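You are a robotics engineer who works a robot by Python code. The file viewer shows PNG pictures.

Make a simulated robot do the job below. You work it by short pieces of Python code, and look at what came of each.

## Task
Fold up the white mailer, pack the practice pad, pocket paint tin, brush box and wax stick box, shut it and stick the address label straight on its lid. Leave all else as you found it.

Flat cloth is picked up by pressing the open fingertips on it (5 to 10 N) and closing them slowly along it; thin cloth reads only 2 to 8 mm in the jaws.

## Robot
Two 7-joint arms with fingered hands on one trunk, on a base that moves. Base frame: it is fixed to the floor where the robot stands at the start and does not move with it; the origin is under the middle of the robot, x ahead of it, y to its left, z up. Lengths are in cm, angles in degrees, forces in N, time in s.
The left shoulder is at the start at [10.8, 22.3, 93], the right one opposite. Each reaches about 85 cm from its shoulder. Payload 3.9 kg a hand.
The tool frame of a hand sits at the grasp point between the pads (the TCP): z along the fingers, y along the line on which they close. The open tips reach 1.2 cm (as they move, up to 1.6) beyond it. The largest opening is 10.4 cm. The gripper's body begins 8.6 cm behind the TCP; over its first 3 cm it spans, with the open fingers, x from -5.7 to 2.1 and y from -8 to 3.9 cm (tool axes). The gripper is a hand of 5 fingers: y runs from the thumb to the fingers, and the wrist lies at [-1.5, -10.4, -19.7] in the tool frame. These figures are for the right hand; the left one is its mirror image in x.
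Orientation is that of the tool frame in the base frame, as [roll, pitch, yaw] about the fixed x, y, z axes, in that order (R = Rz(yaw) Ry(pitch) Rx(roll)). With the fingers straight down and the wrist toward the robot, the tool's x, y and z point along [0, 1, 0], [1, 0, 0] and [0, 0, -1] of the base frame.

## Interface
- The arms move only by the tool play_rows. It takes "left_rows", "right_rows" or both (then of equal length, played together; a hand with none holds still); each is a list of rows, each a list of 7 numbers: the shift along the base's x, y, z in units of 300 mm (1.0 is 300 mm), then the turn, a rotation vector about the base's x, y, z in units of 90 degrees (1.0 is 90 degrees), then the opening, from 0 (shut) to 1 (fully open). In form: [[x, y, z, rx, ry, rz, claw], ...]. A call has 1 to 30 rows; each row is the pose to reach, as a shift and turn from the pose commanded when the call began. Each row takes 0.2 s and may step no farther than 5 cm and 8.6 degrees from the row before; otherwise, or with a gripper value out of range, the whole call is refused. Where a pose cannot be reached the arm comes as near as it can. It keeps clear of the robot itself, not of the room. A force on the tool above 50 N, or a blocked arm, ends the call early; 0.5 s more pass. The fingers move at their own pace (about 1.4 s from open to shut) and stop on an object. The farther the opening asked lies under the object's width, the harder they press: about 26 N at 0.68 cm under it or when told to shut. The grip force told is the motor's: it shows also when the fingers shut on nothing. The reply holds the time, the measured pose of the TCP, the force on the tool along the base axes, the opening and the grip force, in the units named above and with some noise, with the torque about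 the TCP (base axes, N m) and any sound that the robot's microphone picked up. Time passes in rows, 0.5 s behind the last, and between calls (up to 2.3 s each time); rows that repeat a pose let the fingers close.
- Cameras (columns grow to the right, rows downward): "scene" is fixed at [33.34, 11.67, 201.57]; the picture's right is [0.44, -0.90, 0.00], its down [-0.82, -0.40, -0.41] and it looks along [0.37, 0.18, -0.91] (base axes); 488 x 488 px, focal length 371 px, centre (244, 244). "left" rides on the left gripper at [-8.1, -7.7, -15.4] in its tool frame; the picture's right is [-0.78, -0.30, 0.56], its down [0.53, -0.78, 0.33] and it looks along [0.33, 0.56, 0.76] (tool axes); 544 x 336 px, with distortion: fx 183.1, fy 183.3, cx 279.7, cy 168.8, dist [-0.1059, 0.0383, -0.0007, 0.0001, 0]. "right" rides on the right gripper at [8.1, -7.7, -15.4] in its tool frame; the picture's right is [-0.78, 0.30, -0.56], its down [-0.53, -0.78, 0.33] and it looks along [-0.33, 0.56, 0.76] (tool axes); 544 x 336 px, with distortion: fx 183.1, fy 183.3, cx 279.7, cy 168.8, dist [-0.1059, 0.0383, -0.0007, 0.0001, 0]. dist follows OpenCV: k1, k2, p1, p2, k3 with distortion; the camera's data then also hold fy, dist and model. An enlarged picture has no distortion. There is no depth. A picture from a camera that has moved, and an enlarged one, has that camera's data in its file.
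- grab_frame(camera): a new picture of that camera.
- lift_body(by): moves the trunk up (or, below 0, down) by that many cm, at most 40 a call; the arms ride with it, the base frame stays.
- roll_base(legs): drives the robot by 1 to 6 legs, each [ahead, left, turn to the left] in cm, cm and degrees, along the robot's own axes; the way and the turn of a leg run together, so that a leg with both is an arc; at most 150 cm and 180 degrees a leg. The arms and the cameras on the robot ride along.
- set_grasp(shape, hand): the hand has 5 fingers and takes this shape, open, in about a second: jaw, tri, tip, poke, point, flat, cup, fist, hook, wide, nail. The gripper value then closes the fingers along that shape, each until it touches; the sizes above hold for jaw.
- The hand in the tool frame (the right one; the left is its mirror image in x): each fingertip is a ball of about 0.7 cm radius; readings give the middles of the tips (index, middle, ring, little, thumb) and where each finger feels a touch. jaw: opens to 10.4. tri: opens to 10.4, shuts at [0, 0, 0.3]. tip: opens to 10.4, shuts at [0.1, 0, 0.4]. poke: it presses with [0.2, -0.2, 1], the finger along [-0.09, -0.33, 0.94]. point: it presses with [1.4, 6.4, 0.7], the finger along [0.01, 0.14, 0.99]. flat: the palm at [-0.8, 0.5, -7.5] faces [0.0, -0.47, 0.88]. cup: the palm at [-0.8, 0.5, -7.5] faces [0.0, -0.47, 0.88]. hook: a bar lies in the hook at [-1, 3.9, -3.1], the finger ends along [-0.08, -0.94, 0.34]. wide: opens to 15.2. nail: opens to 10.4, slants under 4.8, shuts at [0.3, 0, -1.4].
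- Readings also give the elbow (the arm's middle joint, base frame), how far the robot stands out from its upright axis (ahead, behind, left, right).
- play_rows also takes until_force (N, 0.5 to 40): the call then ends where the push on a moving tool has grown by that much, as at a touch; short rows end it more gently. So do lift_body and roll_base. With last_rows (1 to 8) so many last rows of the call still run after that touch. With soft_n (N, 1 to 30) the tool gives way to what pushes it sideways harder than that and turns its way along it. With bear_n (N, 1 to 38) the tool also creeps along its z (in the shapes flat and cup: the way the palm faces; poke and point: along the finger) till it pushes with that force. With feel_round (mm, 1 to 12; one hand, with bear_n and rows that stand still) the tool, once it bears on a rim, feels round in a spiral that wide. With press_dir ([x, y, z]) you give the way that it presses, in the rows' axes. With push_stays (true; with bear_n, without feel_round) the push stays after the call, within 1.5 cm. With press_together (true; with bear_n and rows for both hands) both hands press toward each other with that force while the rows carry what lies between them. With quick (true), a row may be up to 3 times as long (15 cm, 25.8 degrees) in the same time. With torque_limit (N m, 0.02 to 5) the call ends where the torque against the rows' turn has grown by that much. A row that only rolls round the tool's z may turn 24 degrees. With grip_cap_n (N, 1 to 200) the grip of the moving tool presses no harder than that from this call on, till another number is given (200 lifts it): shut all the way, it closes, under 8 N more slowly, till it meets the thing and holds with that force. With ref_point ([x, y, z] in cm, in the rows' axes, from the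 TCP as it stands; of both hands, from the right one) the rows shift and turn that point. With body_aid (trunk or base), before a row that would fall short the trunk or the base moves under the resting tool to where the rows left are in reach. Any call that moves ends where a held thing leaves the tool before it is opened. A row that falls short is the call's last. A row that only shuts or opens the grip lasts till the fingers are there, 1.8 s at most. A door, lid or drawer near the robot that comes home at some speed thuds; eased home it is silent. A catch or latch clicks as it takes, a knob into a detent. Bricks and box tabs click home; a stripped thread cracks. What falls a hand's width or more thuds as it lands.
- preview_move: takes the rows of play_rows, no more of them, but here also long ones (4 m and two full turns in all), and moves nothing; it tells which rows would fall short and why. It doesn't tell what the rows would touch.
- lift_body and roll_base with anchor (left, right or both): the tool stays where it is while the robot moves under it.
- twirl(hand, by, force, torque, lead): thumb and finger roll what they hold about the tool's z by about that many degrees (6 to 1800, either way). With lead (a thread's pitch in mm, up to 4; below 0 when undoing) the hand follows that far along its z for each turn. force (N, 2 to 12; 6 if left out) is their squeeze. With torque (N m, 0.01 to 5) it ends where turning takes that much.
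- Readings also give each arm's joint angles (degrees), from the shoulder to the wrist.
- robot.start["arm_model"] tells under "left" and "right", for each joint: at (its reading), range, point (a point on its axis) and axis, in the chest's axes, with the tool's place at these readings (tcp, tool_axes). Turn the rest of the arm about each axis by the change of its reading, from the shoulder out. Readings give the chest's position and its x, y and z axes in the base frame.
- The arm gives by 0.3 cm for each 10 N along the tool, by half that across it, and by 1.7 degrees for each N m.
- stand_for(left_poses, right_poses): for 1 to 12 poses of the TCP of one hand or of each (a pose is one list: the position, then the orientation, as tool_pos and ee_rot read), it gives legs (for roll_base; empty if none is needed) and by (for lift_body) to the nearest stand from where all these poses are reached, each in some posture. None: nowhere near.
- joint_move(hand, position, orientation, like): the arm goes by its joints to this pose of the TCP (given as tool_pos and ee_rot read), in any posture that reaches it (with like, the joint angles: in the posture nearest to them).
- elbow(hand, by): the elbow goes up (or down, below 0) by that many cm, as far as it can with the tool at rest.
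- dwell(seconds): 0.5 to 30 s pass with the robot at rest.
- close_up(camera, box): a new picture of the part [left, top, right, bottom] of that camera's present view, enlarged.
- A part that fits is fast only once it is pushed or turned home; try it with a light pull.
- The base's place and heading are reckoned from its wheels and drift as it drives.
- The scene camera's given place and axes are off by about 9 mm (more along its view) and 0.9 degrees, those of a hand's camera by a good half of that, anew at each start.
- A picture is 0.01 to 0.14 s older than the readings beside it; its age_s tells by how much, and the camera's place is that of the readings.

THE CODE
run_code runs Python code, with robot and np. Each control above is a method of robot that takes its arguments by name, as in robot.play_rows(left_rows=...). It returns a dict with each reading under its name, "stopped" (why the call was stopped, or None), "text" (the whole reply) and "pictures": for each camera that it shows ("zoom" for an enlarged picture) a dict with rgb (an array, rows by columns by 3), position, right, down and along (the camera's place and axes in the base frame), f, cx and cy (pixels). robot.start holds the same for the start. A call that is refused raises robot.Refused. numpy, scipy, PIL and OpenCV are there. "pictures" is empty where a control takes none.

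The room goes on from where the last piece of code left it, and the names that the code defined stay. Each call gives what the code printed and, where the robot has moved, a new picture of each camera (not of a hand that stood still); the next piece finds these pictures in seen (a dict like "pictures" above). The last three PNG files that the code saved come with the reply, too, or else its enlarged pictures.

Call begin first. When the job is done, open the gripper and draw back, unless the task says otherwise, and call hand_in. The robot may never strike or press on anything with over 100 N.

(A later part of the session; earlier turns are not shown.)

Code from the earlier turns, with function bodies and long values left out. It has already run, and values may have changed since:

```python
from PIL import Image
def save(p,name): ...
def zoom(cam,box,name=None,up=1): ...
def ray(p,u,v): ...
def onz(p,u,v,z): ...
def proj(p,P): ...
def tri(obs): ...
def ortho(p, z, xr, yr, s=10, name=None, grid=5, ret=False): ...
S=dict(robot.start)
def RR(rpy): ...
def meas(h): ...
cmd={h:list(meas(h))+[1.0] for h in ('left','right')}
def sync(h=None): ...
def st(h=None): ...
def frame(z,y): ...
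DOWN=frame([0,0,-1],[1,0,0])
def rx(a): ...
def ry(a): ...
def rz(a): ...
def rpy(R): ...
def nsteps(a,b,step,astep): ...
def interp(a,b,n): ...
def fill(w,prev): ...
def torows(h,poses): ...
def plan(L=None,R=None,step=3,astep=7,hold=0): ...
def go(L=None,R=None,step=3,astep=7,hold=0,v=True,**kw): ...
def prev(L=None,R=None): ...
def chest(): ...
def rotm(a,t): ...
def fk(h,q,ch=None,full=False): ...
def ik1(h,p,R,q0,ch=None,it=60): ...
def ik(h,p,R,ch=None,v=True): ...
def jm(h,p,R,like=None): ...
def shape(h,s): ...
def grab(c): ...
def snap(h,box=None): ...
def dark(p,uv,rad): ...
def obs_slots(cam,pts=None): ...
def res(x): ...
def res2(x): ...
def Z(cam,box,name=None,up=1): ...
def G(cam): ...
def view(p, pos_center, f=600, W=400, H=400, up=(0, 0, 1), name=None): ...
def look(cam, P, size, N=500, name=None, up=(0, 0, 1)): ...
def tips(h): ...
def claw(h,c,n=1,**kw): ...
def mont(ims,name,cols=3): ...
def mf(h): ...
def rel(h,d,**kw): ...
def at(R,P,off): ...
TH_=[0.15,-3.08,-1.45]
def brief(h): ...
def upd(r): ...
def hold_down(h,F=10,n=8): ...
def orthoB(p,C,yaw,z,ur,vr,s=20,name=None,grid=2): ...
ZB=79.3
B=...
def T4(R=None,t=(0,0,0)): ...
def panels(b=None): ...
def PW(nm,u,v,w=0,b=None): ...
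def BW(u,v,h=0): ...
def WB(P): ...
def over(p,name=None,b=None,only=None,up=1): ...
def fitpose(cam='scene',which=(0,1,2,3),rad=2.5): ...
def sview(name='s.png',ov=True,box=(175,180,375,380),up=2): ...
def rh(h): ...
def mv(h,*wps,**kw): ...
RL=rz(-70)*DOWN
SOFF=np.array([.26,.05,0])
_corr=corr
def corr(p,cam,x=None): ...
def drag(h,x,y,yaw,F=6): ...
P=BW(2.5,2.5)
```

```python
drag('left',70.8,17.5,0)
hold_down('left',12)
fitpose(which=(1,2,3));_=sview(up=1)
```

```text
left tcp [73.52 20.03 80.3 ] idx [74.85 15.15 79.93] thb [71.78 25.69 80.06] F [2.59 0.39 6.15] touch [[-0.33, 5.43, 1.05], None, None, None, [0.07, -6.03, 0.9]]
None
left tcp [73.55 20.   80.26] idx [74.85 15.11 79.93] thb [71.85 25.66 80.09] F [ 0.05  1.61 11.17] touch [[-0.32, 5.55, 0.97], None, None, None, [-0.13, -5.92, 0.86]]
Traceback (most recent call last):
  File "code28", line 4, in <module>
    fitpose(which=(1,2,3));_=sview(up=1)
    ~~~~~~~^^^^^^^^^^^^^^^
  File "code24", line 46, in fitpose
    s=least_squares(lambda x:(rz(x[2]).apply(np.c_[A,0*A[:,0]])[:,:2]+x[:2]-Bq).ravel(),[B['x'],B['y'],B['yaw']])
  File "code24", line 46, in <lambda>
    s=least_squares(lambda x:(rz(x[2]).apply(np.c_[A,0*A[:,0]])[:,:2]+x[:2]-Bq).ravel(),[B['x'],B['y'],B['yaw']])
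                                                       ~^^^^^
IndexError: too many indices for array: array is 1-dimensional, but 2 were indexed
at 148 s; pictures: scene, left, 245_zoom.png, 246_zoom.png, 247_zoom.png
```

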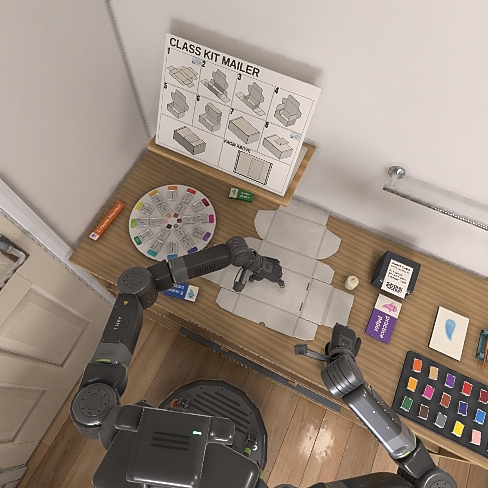

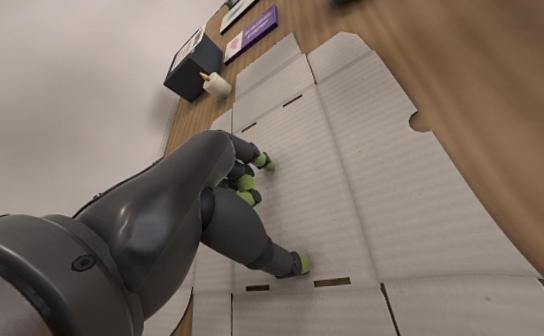

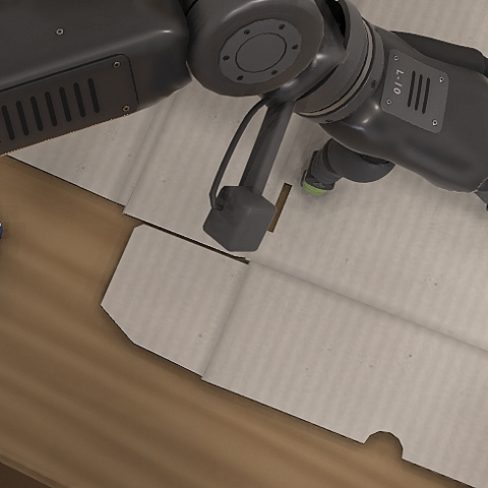

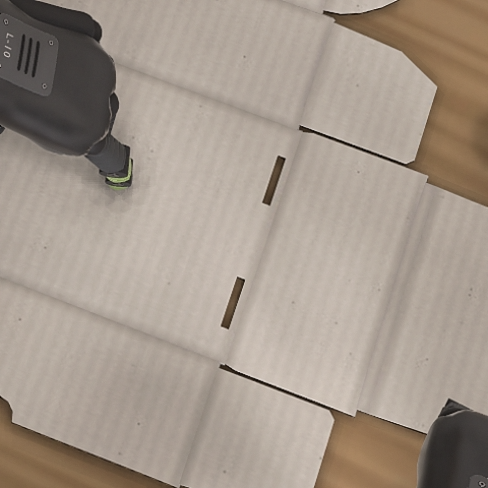

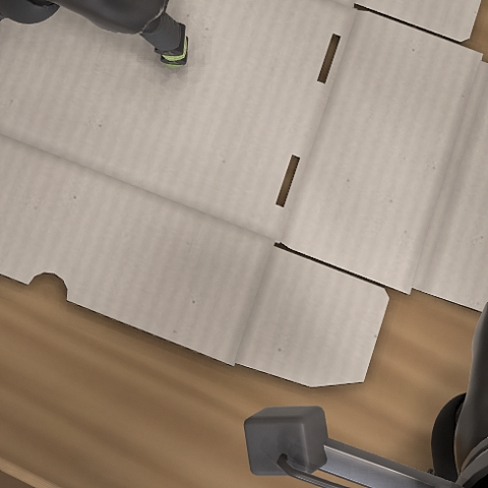

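```python
B['x'],B['y'],B['yaw']=74.54,17.19,4.08
shape('right','poke')
IP=np.array([0.15,0.1,0.4])
Rp=rz(20)*ry(-50)*DOWN
P=BW(-11,-8)
ik('right',at(Rp,P+[0,0,1],IP),Rp)
mv('right',(at(Rp,P+[-2,-3,10],IP),Rp),(at(Rp,P+[0,0,2],IP),Rp),hold=1,v=False);print(tips('right'))
mv('right',(at(Rp,P+[0,0,0],IP),Rp),step=.2,until_force=2,v=False);brief('right');print(S['right_fingertips'][0])
hold_down('left',14)
for i in range(3):
    mv('right',(cmd['right'][0]+[-.5,0,0],),step=.25,bear_n=4,press_dir=[0,0,-1],v=False);brief('right');brief('left')
Image.new('RGB',(8,8)).save('x.png')
```

```text
right poke [[0.23, 0.4, 0.42], [-0.88, -0.48, -4.5], [-2.46, -0.74, -5.05], [-3.82, -0.81, -5.66], [1.07, 0.03, -3.91]] 0.01 None
   right [ 30  47 -67 119 -51 -45  94] err 0.0 marg 25 elbow [ 30. -27.  89.] wrist [44. -1. 85.]
   right [  0  23 -26 119 -24 -21  41] err 0.0 marg 25 elbow [ 19. -17.  80.] wrist [44. -1. 85.]
   right [ -5  11 -16 119   8 -19  -1] err 0.0 marg 25 elbow [ 16. -10.  79.] wrist [44. -1. 85.]
[[63.75  8.19 81.53]
 [60.45  5.71 84.55]
 [60.13  4.01 84.73]
 [59.9   2.73 85.03]
 [60.36  7.41 84.15]]
right tcp [63.58  8.14 79.99] idx [63.8   8.42 79.96] thb [60.26  7.6  82.38] F [-1.   1.2 -0.2] touch None
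[0.19, 0.17, 0.25]
None
left tcp [73.52 20.02 80.31] idx [74.92 15.28 80.  ] thb [71.8  25.4  80.07] F [ 1.28 -0.05 13.5 ] touch [[-0.28, 5.49, 1.01], None, None, None, [-0.05, -6.14, 0.75]]
right tcp [63.3   8.1  79.96] idx [63.54  8.36 79.84] thb [59.97  7.55 82.41] F [ 2.1 -0.4  6.1] touch [[0.17, -0.33, 0.58], None, None, None, [0.09, -5.19, -4.65]]
left tcp [73.53 20.01 80.32] idx [74.94 15.27 80.01] thb [71.8  25.39 80.08] F [ 1.1 -0.1 14.2] touch [[-0.31, 5.53, 1.07], None, None, None, [0.05, -6.21, 0.78]]
right tcp [62.68  8.18 80.1 ] idx [62.92  8.44 79.98] thb [59.35  7.62 82.55] F [ 0.7 -0.1  4.2] touch [[0.16, -0.45, 0.74], None, None, None, [-0.01, -5.2, -4.59]]
left tcp [73.52 19.98 80.32] idx [74.93 15.24 80.01] thb [71.79 25.36 80.07] F [ 1.6 -0.1 13.3] touch [[-0.21, 5.44, 0.96], None, None, None, [-0.08, -6.22, 0.8]]
right tcp [62.17  8.07 80.15] idx [62.21  8.38 80.01] thb [58.84  7.51 82.6 ] F [1.2 0.3 2.7] touch [[0.13, -0.41, 0.7], None, None, None, [0.1, -5.16, -4.59]]
left tcp [73.53 19.98 80.32] idx [74.94 15.24 80.01] thb [71.8  25.36 80.07] F [ 1.6  0.1 14.1] touch [[-0.36, 5.44, 0.99], None, None, None, [-0.08, -6.2, 0.74]]
at 164 s; pictures: scene, right, x.png
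```

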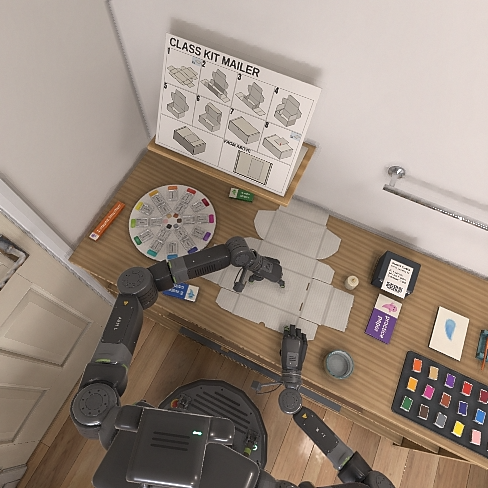

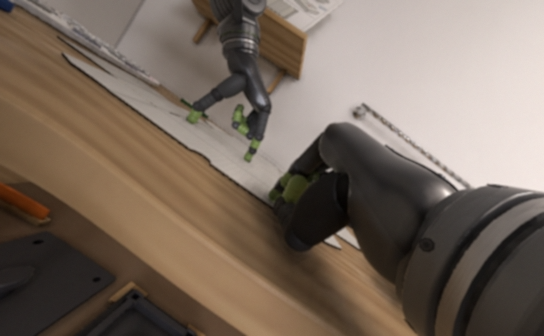

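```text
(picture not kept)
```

```python
rel('right',[0,0,2],v=False)
Rp=rz(20)*ry(-32)*DOWN
P=BW(-10,-8)
mv('right',(at(Rp,P+[0,0,1.4],IP),Rp),hold=1,v=False)
mv('right',(None,),hold=6,bear_n=4,press_dir=[0,0,-1],v=False);brief('right');print(S['right_fingertips'][0])
for i in range(3):
    mv('right',(cmd['right'][0]+[-.8,0,0],),step=.4,bear_n=4,press_dir=[0,0,-1],v=False);brief('right')
Image.new('RGB',(8,8)).save('x.png')
```

```text
right tcp [64.81  8.21 80.01] idx [65.    8.5  79.77] thb [62.31  7.96 83.27] F [-0.25 -0.58  2.18] touch [[0.18, -0.13, 0.83], None, None, None, None]
[0.21, 0.11, 0.35]
right tcp [64.15  8.35 79.95] idx [64.52  8.71 79.79] thb [61.65  8.1  83.21] F [2.  0.3 4.1] touch [[0.23, 0.13, 0.84], None, None, None, None]
right tcp [63.31  8.31 79.93] idx [63.44  8.54 79.78] thb [60.8   8.06 83.19] F [1.  0.1 3.7] touch [[0.13, -0.18, 0.75], None, None, None, None]
right tcp [62.6   8.28 80.08] idx [62.73  8.51 79.93] thb [60.09  8.03 83.34] F [1.6 0.2 4.1] touch [[0.26, -0.12, 0.76], None, None, None, None]
at 174 s; pictures: scene, right, x.png
```

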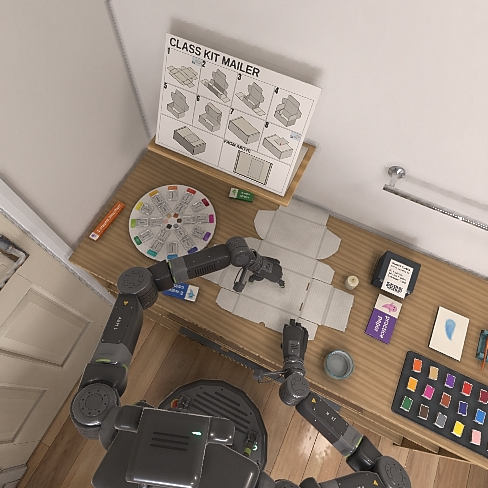

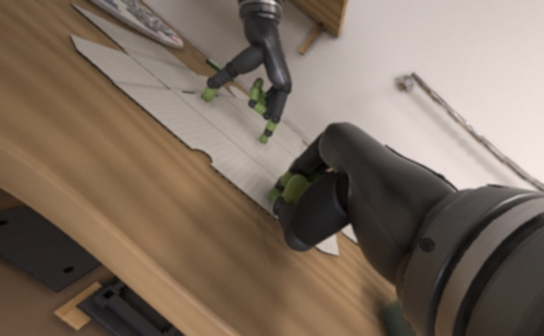

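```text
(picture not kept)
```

```python
rel('right',[-2,0,5],v=False)
mv('right',([58,6,90],rz(10)*DOWN),v=False)
shape('right','nail');claw('right',.45,2)
hold_down('left',20)
Rn=rz(B['yaw']+6)*ry(-4)*DOWN
P=BW(-15.6,-5,0)
mv('right',(at(Rn,P+[0,0,1.6],TH_),Rn),hold=1,v=False)
mv('right',(None,),hold=6,bear_n=2,press_dir=[0,0,-1],v=False);brief('right');print(WB(tips('right')[4]))
brief('left')
look('left',BW(-14.4,-5,.5),8,400,'a.png');
```

```text
right nail [[0.06, 5.6, 0.23], [-1.01, -0.3, -4.7], [-2.5, -0.73, -5.49], [-3.63, -0.92, -6.18], [-0.01, -5.6, 0.29]] 9.7 None
None
left tcp [73.52 19.91 80.34] idx [74.83 15.15 80.05] thb [71.55 25.44 80.06] F [-0.05  0.58 19.35] touch [[-0.34, 5.44, 0.99], None, None, None, [-0.02, -6.3, 0.83]]
right tcp [62.59 11.5  78.97] idx [65.45 12.09 80.48] thb [59.38 10.94 80.24] F [ 0.13 -0.13  0.11] touch None
[-15.57  -5.16   0.94]
left tcp [73.52 19.91 80.34] idx [74.83 15.15 80.05] thb [71.55 25.44 80.06] F [-0.15  0.68 20.72] touch [[-0.4, 5.4, 0.97], None, None, None, [-0.02, -6.31, 0.81]]
at 187 s; pictures: scene, right, a.png
```

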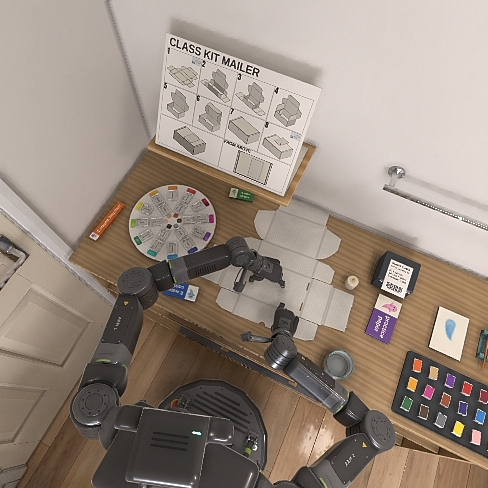

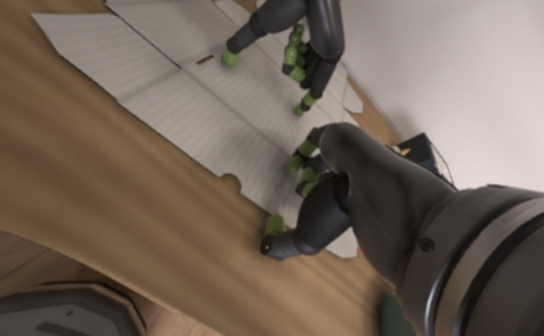

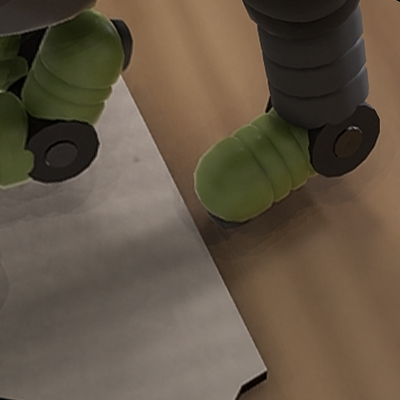

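```python
def blip(): Image.new('RGB',(4,4)).save('x.png')
def creep(h,d,F,step=.1,maxn=12,axis=None,v=True):
    d=np.array(d,float);d/=np.linalg.norm(d)
    for i in range(maxn):
        rel(h,d*step,hold=2,v=False);f=-mf(h)@d
        if f>F: break
    if v: brief(h)
    return f
creep('right',[0,0,-1],1.2,.1)
U=rz(B['yaw']).apply([1,0,0])
rel('right',U*.4,step=.2,v=False)
creep('right',U,6.5,.15);print(WB(tips('right')[4]))
ims=[look('left',BW(-14.4,-5,.5),8,400)]
mont(ims,'a.png',1)
```

```text
right tcp [62.53 11.33 78.47] idx [65.29 11.91 80.07] thb [59.31 10.9  79.79] F [ 0.77 -0.48  5.09] touch [None, None, None, None, [-0.38, -2.67, -0.73]]
right tcp [62.99 11.52 78.55] idx [65.76 12.11 80.13] thb [59.81 10.99 79.73] F [-7.9  -3.23  5.89] touch [None, None, None, None, [-0.31, -2.71, -0.55]]
[-15.13  -5.14   0.43]
at 197 s; pictures: scene, right, a.png
```

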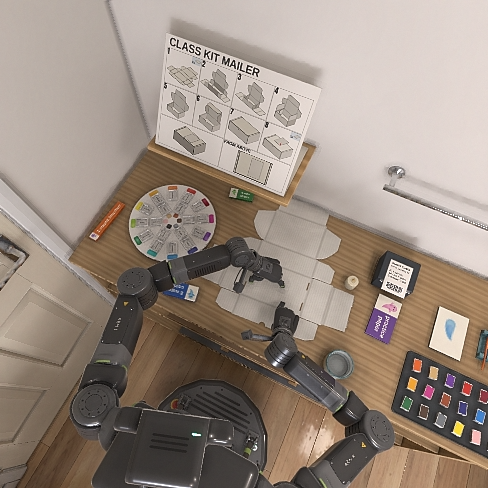

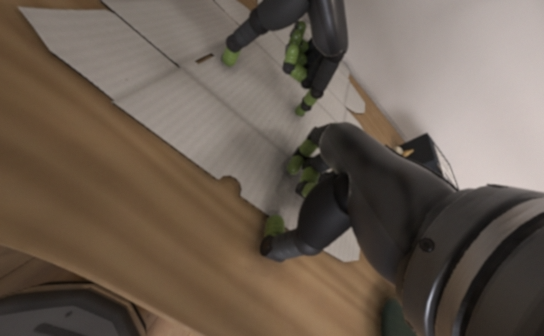

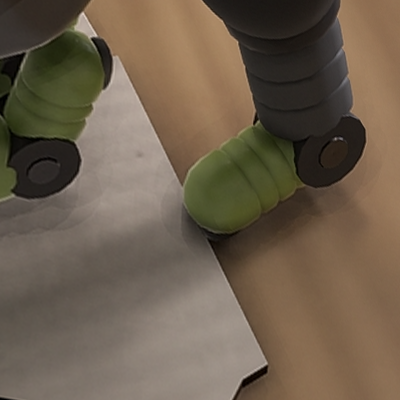

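```python
rel('right',[0,-.15,.1],hold=2,v=False);brief('right')
p0=cmd['right'][0].copy();Zu=np.array([0,0,1.])
def arcF(a,r=7.3): t=np.radians(a);return U*r*(1-np.cos(t))+Zu*r*np.sin(t)
wps=[(p0+arcF(a),) for a in (2,5,9,14,19,24)]
d=U*np.cos(np.radians(10))-Zu*np.sin(np.radians(10))
r=mv('right',*wps,bear_n=7,press_dir=d.tolist(),v=False);brief('right');print(WB(tips('right')[4]),r['stopped'])
look('left',BW(-13,-5,2),12,500,'a.png');
```

```text
right tcp [62.87 11.34 78.56] idx [65.64 11.92 80.14] thb [59.72 10.89 79.85] F [-8.78 -1.05  3.76] touch [None, None, None, None, [-0.1, -2.57, -0.75]]
right tcp [63.87 11.32 81.37] idx [66.64 11.89 82.96] thb [60.7  10.76 82.64] F [-0.6 -0.1 -1.6] touch None
[-14.26  -5.42   3.34] None
at 202 s; pictures: scene, right, a.png
```

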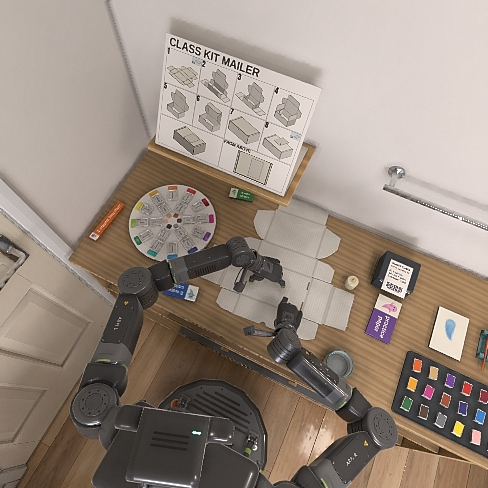

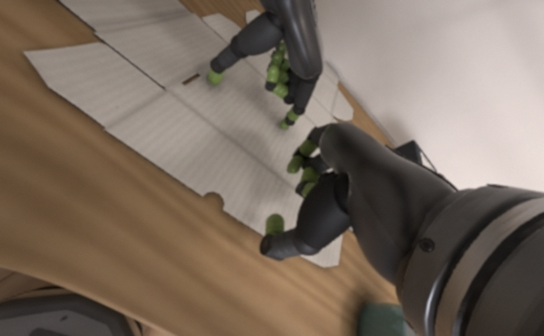

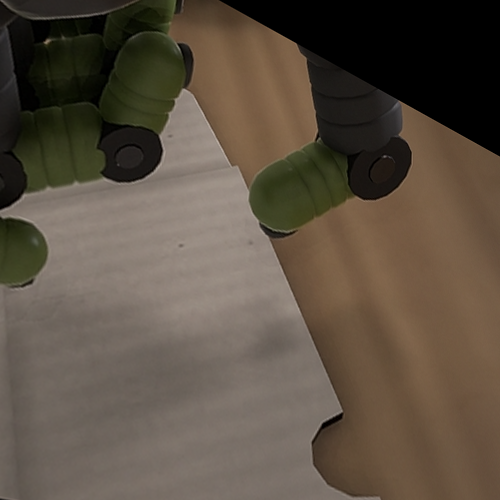

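```python
pl=G('left');pr=G('right')
ims=[]
for a in (0,10):
    b=dict(B,F=a);ims.append(over(pl,b=b,only=['F','FL','FR','base'],up=2))
mont(ims,'a.png',1)
```

```text
at 204 s; pictures: a.png
```

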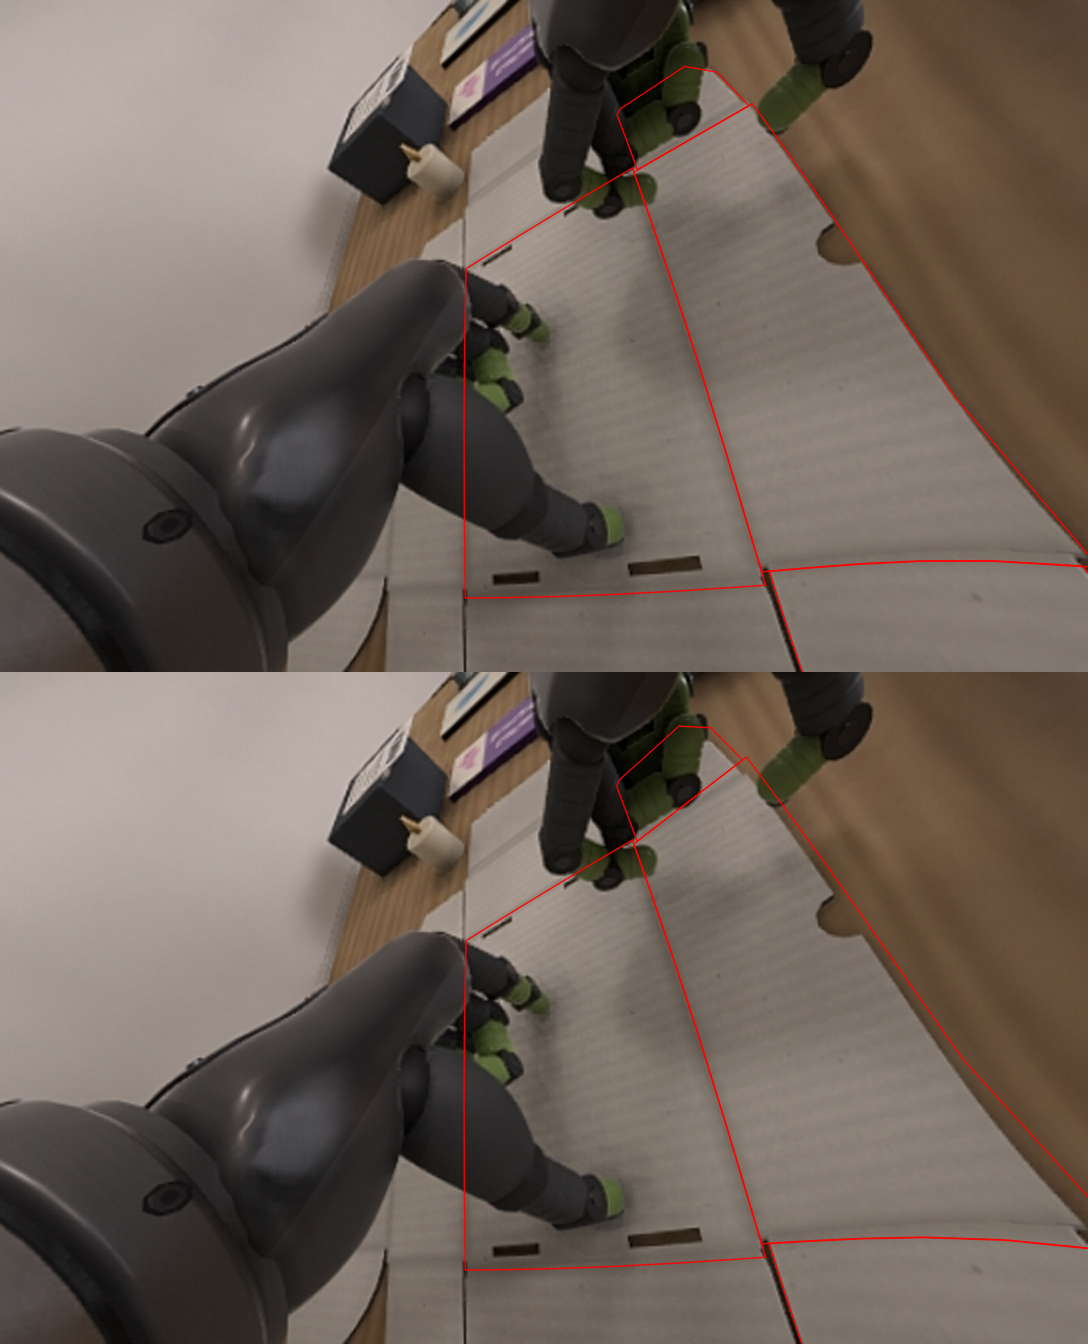

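```python
sync('right')
mv('right',([58,8,86],rz(10)*ry(-20)*DOWN),([58,4,86],rz(10)*ry(-62)*DOWN),hold=1,v=False)
v_=look('right',BW(-14.4,-2,0),16,700,'a.png');print(v_['position']);brief('left')
```

```text
[39.57  8.84 86.19]
left tcp [73.58 19.86 80.24] idx [75.06 14.96 79.93] thb [71.85 25.25 80.07] F [ 0.7  1.  19.6] touch [[-0.35, 5.61, 1.02], None, None, None, [-0.21, -6.19, 0.74]]
at 210 s; pictures: scene, right, a.png
```

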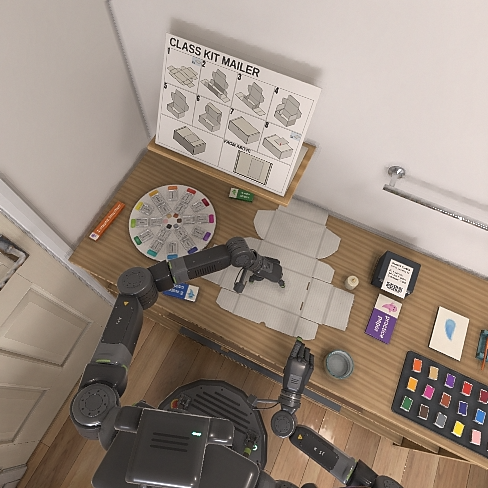

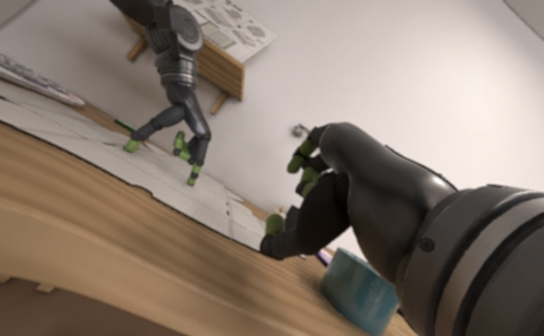

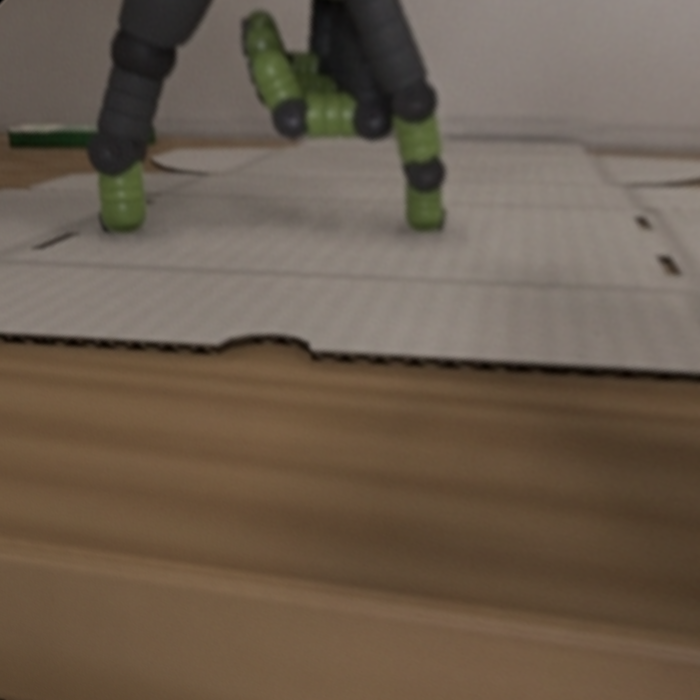

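```python
Rn=rz(B['yaw']+12)*ry(-4)*DOWN
P=BW(-15.5,-5,0)
mv('right',([58,8,86],rz(10)*ry(-20)*DOWN),(at(Rn,P+[0,0,1.0],TH_),Rn),hold=1,v=False)
creep('right',[0,0,-1],1.0,.1)
creep('right',U,5,.15);print(WB(tips('right')[4]))
ims=[look('left',BW(-14.4,-4,.5),7,350)]
Vv=np.cross(Zu,U)
for i in range(8):
    f=mf('right');d=Zu*.15+Vv*np.clip((f@Vv)*.04,-.1,.1)+U*np.clip((7+f@U)*.03,-.1,.15)
    rel('right',d,hold=2,v=False);brief('right');print('    ',WB(tips('right')[4]),S['right_fingertips'][4])
    ims.append(look('left',BW(-14.4,-4,.5),7,350))
    if S.get('right_touch') is None: break
mont(ims,'a.png')
```

```text
right tcp [62.56 11.82 78.54] idx [65.23 12.69 80.16] thb [59.4  11.01 79.84] F [ 0.68 -0.31  2.96] touch [None, None, None, None, [-0.21, -2.72, -0.6]]
right tcp [63.01 11.91 78.59] idx [65.69 12.78 80.2 ] thb [59.81 11.14 79.75] F [-7.37 -0.86  5.82] touch [None, None, None, None, [-0.21, -2.72, -0.57]]
[-15.12  -4.98   0.45]
right tcp [63.   11.92 78.6 ] idx [65.68 12.79 80.21] thb [59.88 11.09 79.76] F [-8.54 -0.02  3.98] touch [None, None, None, None, [-0.13, -2.65, -0.67]]
     [-15.06  -5.04   0.46] [0.07, -3.14, -1.38]
right tcp [63.02 11.91 78.64] idx [65.7  12.78 80.25] thb [59.9  11.08 79.8 ] F [-6.82  0.62  1.39] touch [None, None, None, None, [-0.21, -2.63, -0.55]]
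     [-15.04  -5.05   0.5 ] [0.07, -3.14, -1.38]
right tcp [62.94 12.02 78.68] idx [65.62 12.89 80.3 ] thb [59.82 11.19 79.83] F [-6.88  0.77 -0.88] touch [None, None, None, None, [-0.26, -2.6, -0.64]]
     [-15.11  -4.94   0.53] [0.07, -3.14, -1.38]
right tcp [63.   12.15 78.83] idx [65.68 13.02 80.44] thb [59.98 11.29 80.13] F [-7.85 -1.18 -0.7 ] touch [None, None, None, None, [-0.31, -2.6, -0.72]]
     [-14.94  -4.85   0.83] [0.01, -3.04, -1.51]
right tcp [62.87 11.91 79.02] idx [65.55 12.78 80.63] thb [59.78 11.15 80.33] F [-5.65 -1.68 -0.93] touch [None, None, None, None, [-0.14, -2.63, -0.53]]
     [-15.15  -4.97   1.03] [0.13, -3.08, -1.52]
right tcp [63.03 11.9  79.16] idx [65.71 12.77 80.77] thb [59.97 11.06 80.31] F [-4.8  -0.57 -0.9 ] touch [None, None, None, None, [-0.13, -2.58, -0.55]]
     [-14.97  -5.08   1.01] [0.04, -3.09, -1.36]
right tcp [62.94 11.93 79.33] idx [65.62 12.8  80.94] thb [59.84 11.17 80.59] F [-6.41 -1.39 -0.48] touch [None, None, None, None, [-0.24, -2.61, -0.69]]
     [-15.1   -4.96   1.29] [0.13, -3.1, -1.47]
right tcp [62.92 11.96 79.47] idx [65.6  12.83 81.08] thb [59.81 11.21 80.72] F [-5.54 -0.73 -1.32] touch [None, None, None, None, [-0.28, -2.61, -0.6]]
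     [-15.12  -4.92   1.42] [0.13, -3.1, -1.47]
at 238 s; pictures: scene, right, a.png
```

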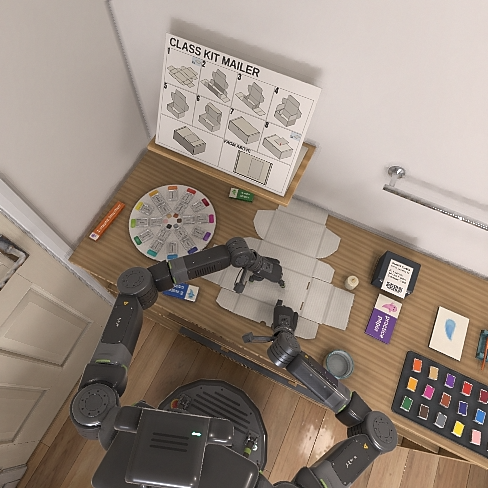

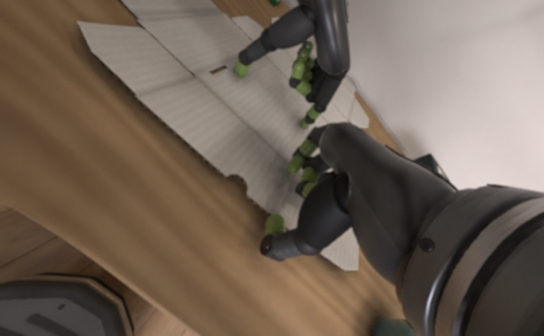

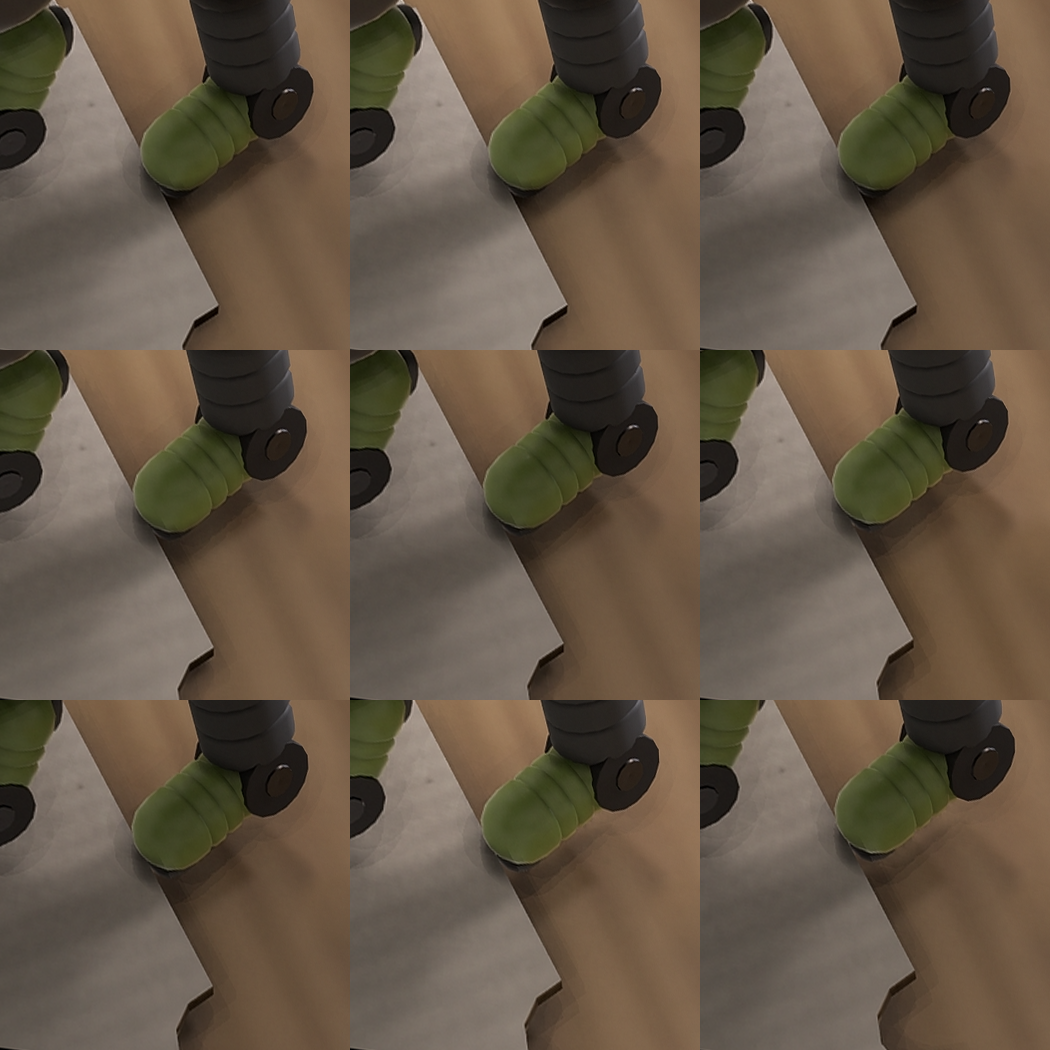

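```python
def naillift(h,Uin,a0,a1,r=7.3,Fr=8.5,ds=.25,cb=None):
    a=a0;Vs=np.cross(Zu,Uin)
    while a<a1:
        t=np.radians(a);rad=Uin*np.cos(t)-Zu*np.sin(t);tan=Uin*np.sin(t)+Zu*np.cos(t)
        f=mf(h);d=tan*ds+Vs*np.clip((f@Vs)*.04,-.1,.1)+rad*(np.clip((Fr+f@rad)*.04,-.12,.15)+ds*ds/2/r)
        rel(h,d,hold=2,v=False);a+=np.degrees(ds/r);f=mf(h)
        print('a %.0f rad %.1f tan %.1f lat %.1f'%(a,-f@rad,-f@tan,f@Vs),WB(tips(h)[4]),S.get(h+'_touch'))
        if cb: cb(a)
        if -f@rad<1.5: break
    return a
a=naillift('right',U,7.5,32)
look('left',BW(-13,-4,2),12,500,'a.png');
```

```text
a 9 rad 6.3 tan 1.7 lat -0.5 [-14.96  -4.82   1.56] [None, None, None, None, [-0.21, -2.64, -0.52]]
a 11 rad 0.5 tan -0.0 lat -0.1 [-14.51  -5.08   2.01] None
at 243 s; pictures: scene, right, a.png
```

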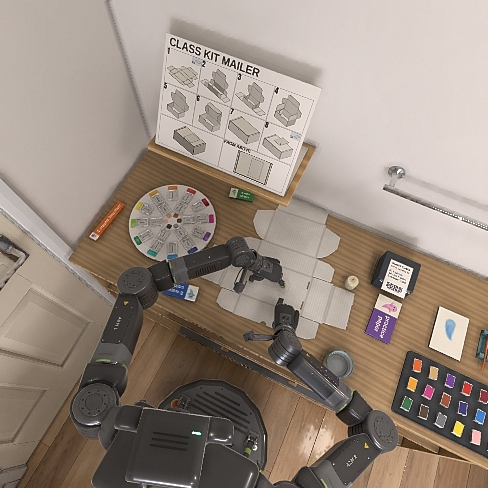

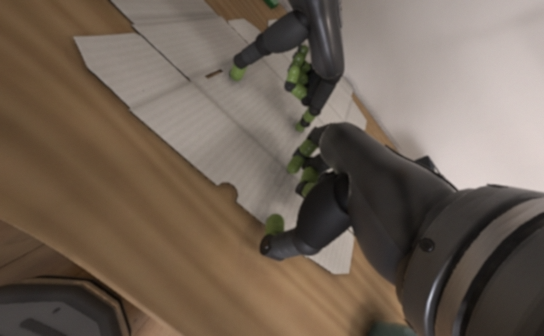

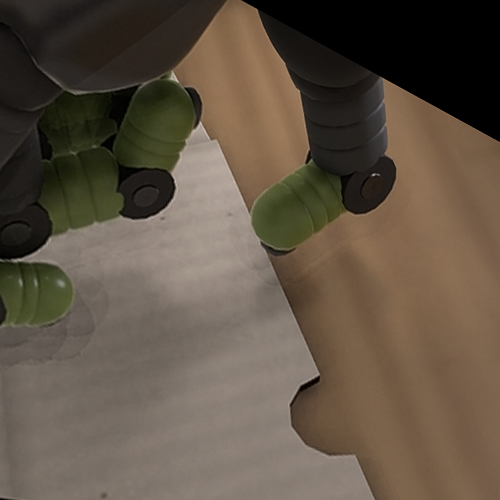

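```python
v_=look('left',BW(-13,5,.5),16,600)
vr=look('right',BW(-14,4,.5),14,600)
mont([over(v_,b=dict(B,F=0,z=79.3),only=['F','FL','FR','base']),over(vr,b=dict(B,F=0,z=79.3),only=['F','FL','FR','base'])],'a.png',2)
```

```text
at 245 s; pictures: a.png
```

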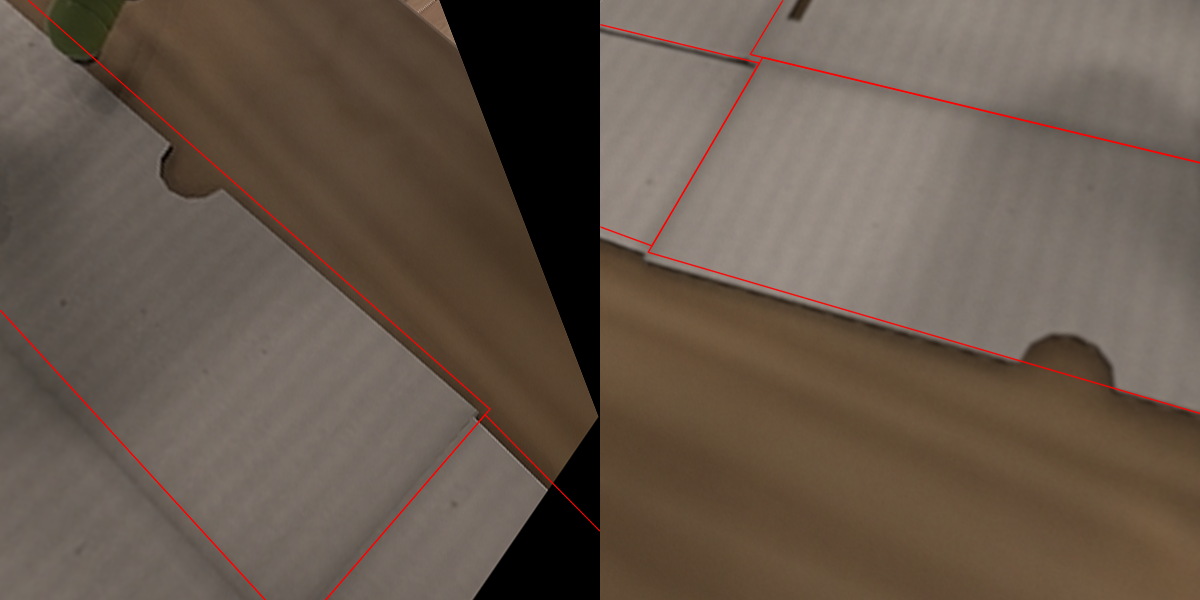

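```python
sync();rel('right',[-3,-2,2],v=False)
rel('left',[0,0,2],v=False)
fitpose('left',(1,2,3))
RL=rz(-72)*DOWN
mv('left',(BW(2.2,0.3,2.0),RL,1.0),v=False)
mv('left',(BW(2.2,0.3,1.1),RL,1.0),v=False,hold=1)
hold_down('left',28,10)
U=rz(B['yaw']).apply([1,0,0]);Vv=np.cross(Zu,U)
Rn=rz(B['yaw']+12)*ry(-3.5)*DOWN
P=BW(-15.5,-2.5,0)
mv('right',(at(Rn,P+[0,0,3],TH_),Rn),(at(Rn,P+[0,0,.9],TH_),Rn),hold=1,v=False)
creep('right',[0,0,-1],1.0,.1)
creep('right',U,9,.15);print(WB(tips('right')[4]))
for i in range(4):
    f=mf('right');d=Zu*np.clip((f[2]-.8)*.05,-.05,.15)+Vv*np.clip((f@Vv)*.04,-.1,.1)+U*np.clip((11+f@U)*.03,-.1,.15)
    rel('right',d,hold=2,v=False);brief('right')
    f=mf('right')
    if f[2]<2.2 and abs(f@Vv)<1 and -f@U>9.5: break
brief('left');blip()
```

```text
!! left off 1.49 1.0
pose [74.86 17.35  5.06] n 3 res [-0.03  0.07  0.08 -0.06 -0.05 -0.01]
!! left off 1.24 0.9
None
left tcp [76.94 17.85 80.02] idx [78.72 12.42 79.78] thb [75.06 23.73 79.97] F [-2.15  3.14 26.02] touch [[-0.19, 6.1, 0.68], None, None, None, [-0.14, -6.48, 0.65]]
right tcp [62.83 14.25 78.62] idx [65.51 15.17 80.2 ] thb [59.68 13.38 79.95] F [-1.18 -1.28  1.53] touch [None, None, None, None, [-0.21, -2.42, -0.72]]
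right tcp [62.97 14.44 78.57] idx [65.65 15.38 80.14] thb [59.89 13.6  79.79] F [-10.52  -3.08   4.16] touch [None, None, None, None, [-0.11, -2.67, -0.67]]
[-15.25  -2.41   0.49]
right tcp [63.07 14.33 78.59] idx [65.75 15.27 80.16] thb [60.05 13.49 79.8 ] F [-10.98  -2.13   2.34] touch [None, None, None, None, [-0.01, -2.73, -0.86]]
right tcp [63.07 14.31 78.63] idx [65.75 15.25 80.2 ] thb [60.05 13.47 79.84] F [-12.01  -1.09   1.12] touch [None, None, None, None, [0.06, -2.64, -0.87]]
left tcp [77.03 17.8  80.03] idx [78.76 12.33 79.76] thb [75.15 23.74 80.04] F [ 1.88  1.36 27.47] touch [[-0.25, 6.12, 0.61], None, None, None, [-0.25, -6.74, 0.53]]
at 266 s; pictures: scene, right, left
```

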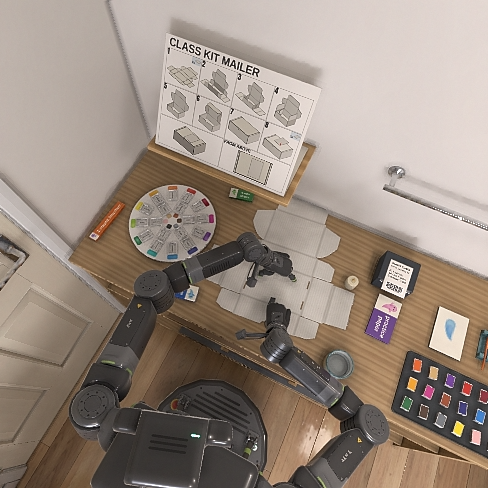

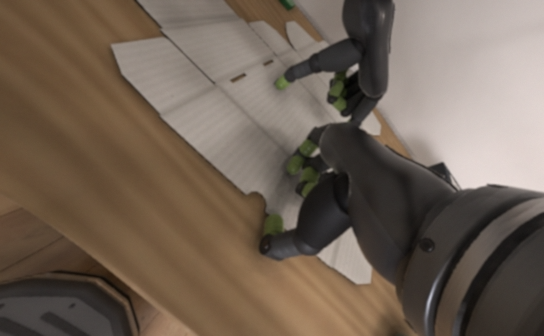

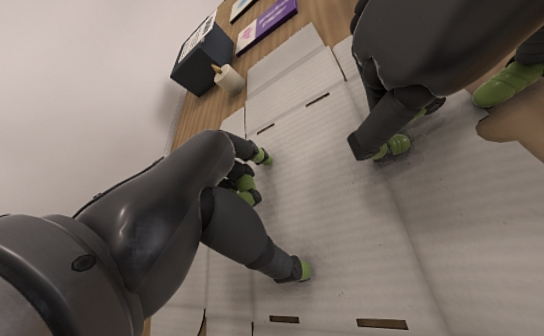

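```python
p0=cmd['right'][0].copy()
wps=[(p0+arcF(a,6.9)+U*0.004*a,) for a in (2,6,11,17,23,29,35,40)]
r=mv('right',*wps,hold=2,v=False);brief('right');print(WB(tips('right')[4]),r['stopped'])
look('right',BW(-12,2,2),14,500,'a.png');
```

```text
right tcp [64.99 14.54 83.29] idx [67.67 15.47 84.86] thb [62.07 13.59 84.62] F [-9.03  0.05  2.64] touch [None, None, None, None, [-0.26, -2.66, -0.77]]
[-13.07  -2.62   5.32] None
at 271 s; pictures: scene, right, a.png
```

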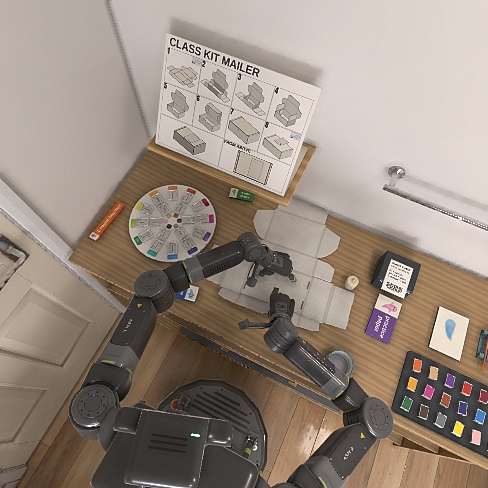

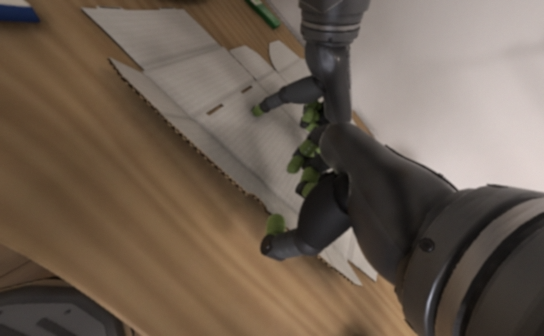

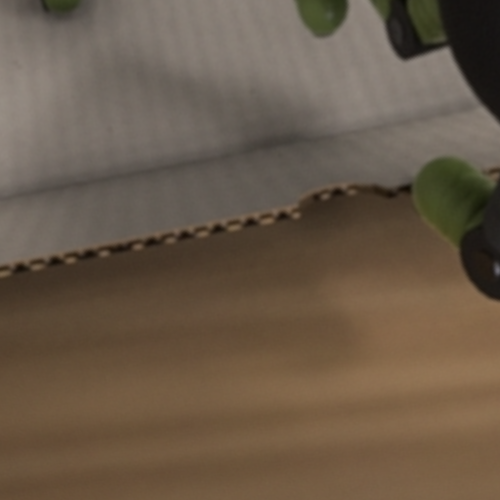

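```python
wps=[(p0+arcF(a,6.9)+U*0.16-Zu*0.008*(a-40),) for a in (46,52,58)]
r=mv('right',*wps,hold=2,v=False);brief('right');print(WB(tips('right')[4]),r['stopped'])
rel('right',-U*2+Zu*.8,step=.4,v=False)
mv('right',(cmd['right'][0]+[-7,-3,0],),hold=2,v=False)
def ang(p,uv,nm,key,loc,lo=-10,hi=180,b=None):
    b=dict(b or B);best=[]
    for a in np.arange(lo,hi,.5):
        b[key]=a;best.append((np.linalg.norm(proj(p,PW(nm,*loc,b=b))[0]-uv),a))
    return min(best)[::-1]
pr=G('right')
mont([over(pr,b=dict(B,F=a),only=['F','FL','FR','base']) for a in (20,30,40,50)],'a.png',2)
```

```text
right tcp [66.56 14.72 84.62] idx [69.24 15.65 86.19] thb [63.45 13.83 85.86] F [-7.   -0.07  4.67] touch [None, None, None, None, [-0.07, -2.59, -0.78]]
[-11.68  -2.5    6.56] None
at 277 s; pictures: scene, right, left, a.png
```

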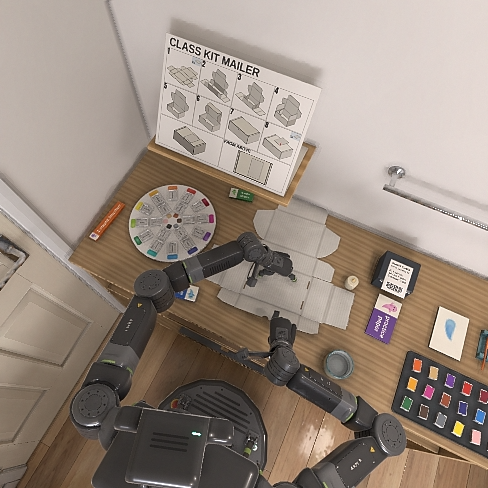

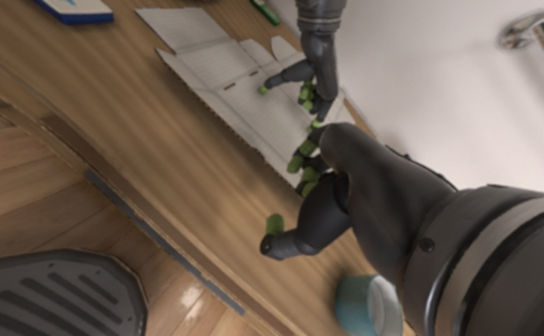

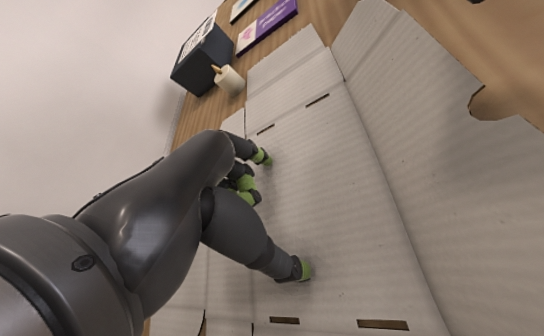

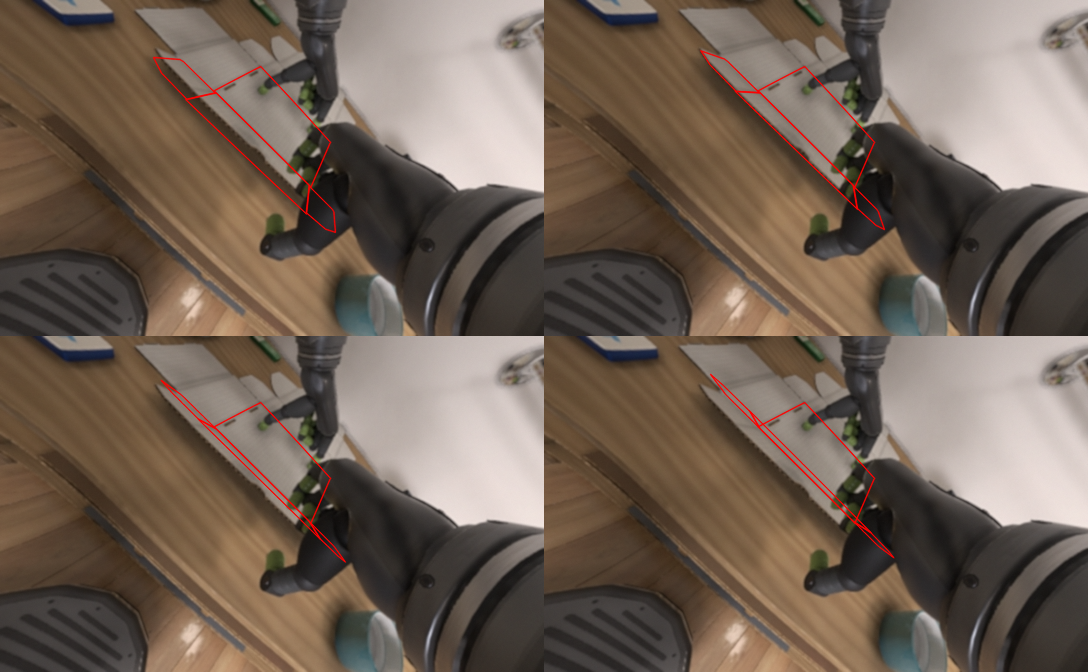

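```python
B['F']=30
def free(h,d,**kw):
    d=np.array(d,float);n=max(1,int(np.ceil(np.linalg.norm(d)/kw.pop('step',2))))
    rows=[list(map(float,np.r_[d*(i+1)/n/30,0,0,0,cmd[h][2]])) for i in range(n)]
    r=upd(robot.play_rows(**{h+'_rows':rows+rows[-1:]*2}));sync(h)
    if r['stopped']: print('STOP',r['stopped'])
    return r
mv('right',([56,-6,98],rz(10)*DOWN),v=False)
free('left',[0,0,5])
fitpose('left',(1,2,3))
RL=rz(-90+B['yaw'])*DOWN
mv('left',(BW(-7.5,0,5),RL),(BW(-8.5,0,3.15),RL),hold=1,v=False);brief('left')
mv('left',([70-10.75,17.5,ZB+3.15],rz(-90)*DOWN),step=.6,astep=1,hold=2,v=False);brief('left')
B['x'],B['y'],B['yaw']=70,17.5,0
fitpose(which=(0,2,3));_=sview()
```

```text
pose [74.95 17.18  5.19] n 3 res [-0.03  0.06  0.07 -0.05 -0.05 -0.01]
left tcp [66.59 16.42 82.31] idx [67.08 10.84 81.98] thb [66.05 22.32 82.22] F [-0.1  0.1  0.1] touch None
left tcp [59.45 17.5  82.57] idx [59.33 11.75 82.35] thb [59.45 23.42 82.46] F [ 0.39 -0.05  0.39] touch [[-0.36, 5.88, 0.82], None, None, None, None]
pose [70.93 16.73 -0.29] n 3 res [-0.01 -0.06  0.04  0.03 -0.03  0.03]
at 292 s; pictures: scene, right, left, s.png
```

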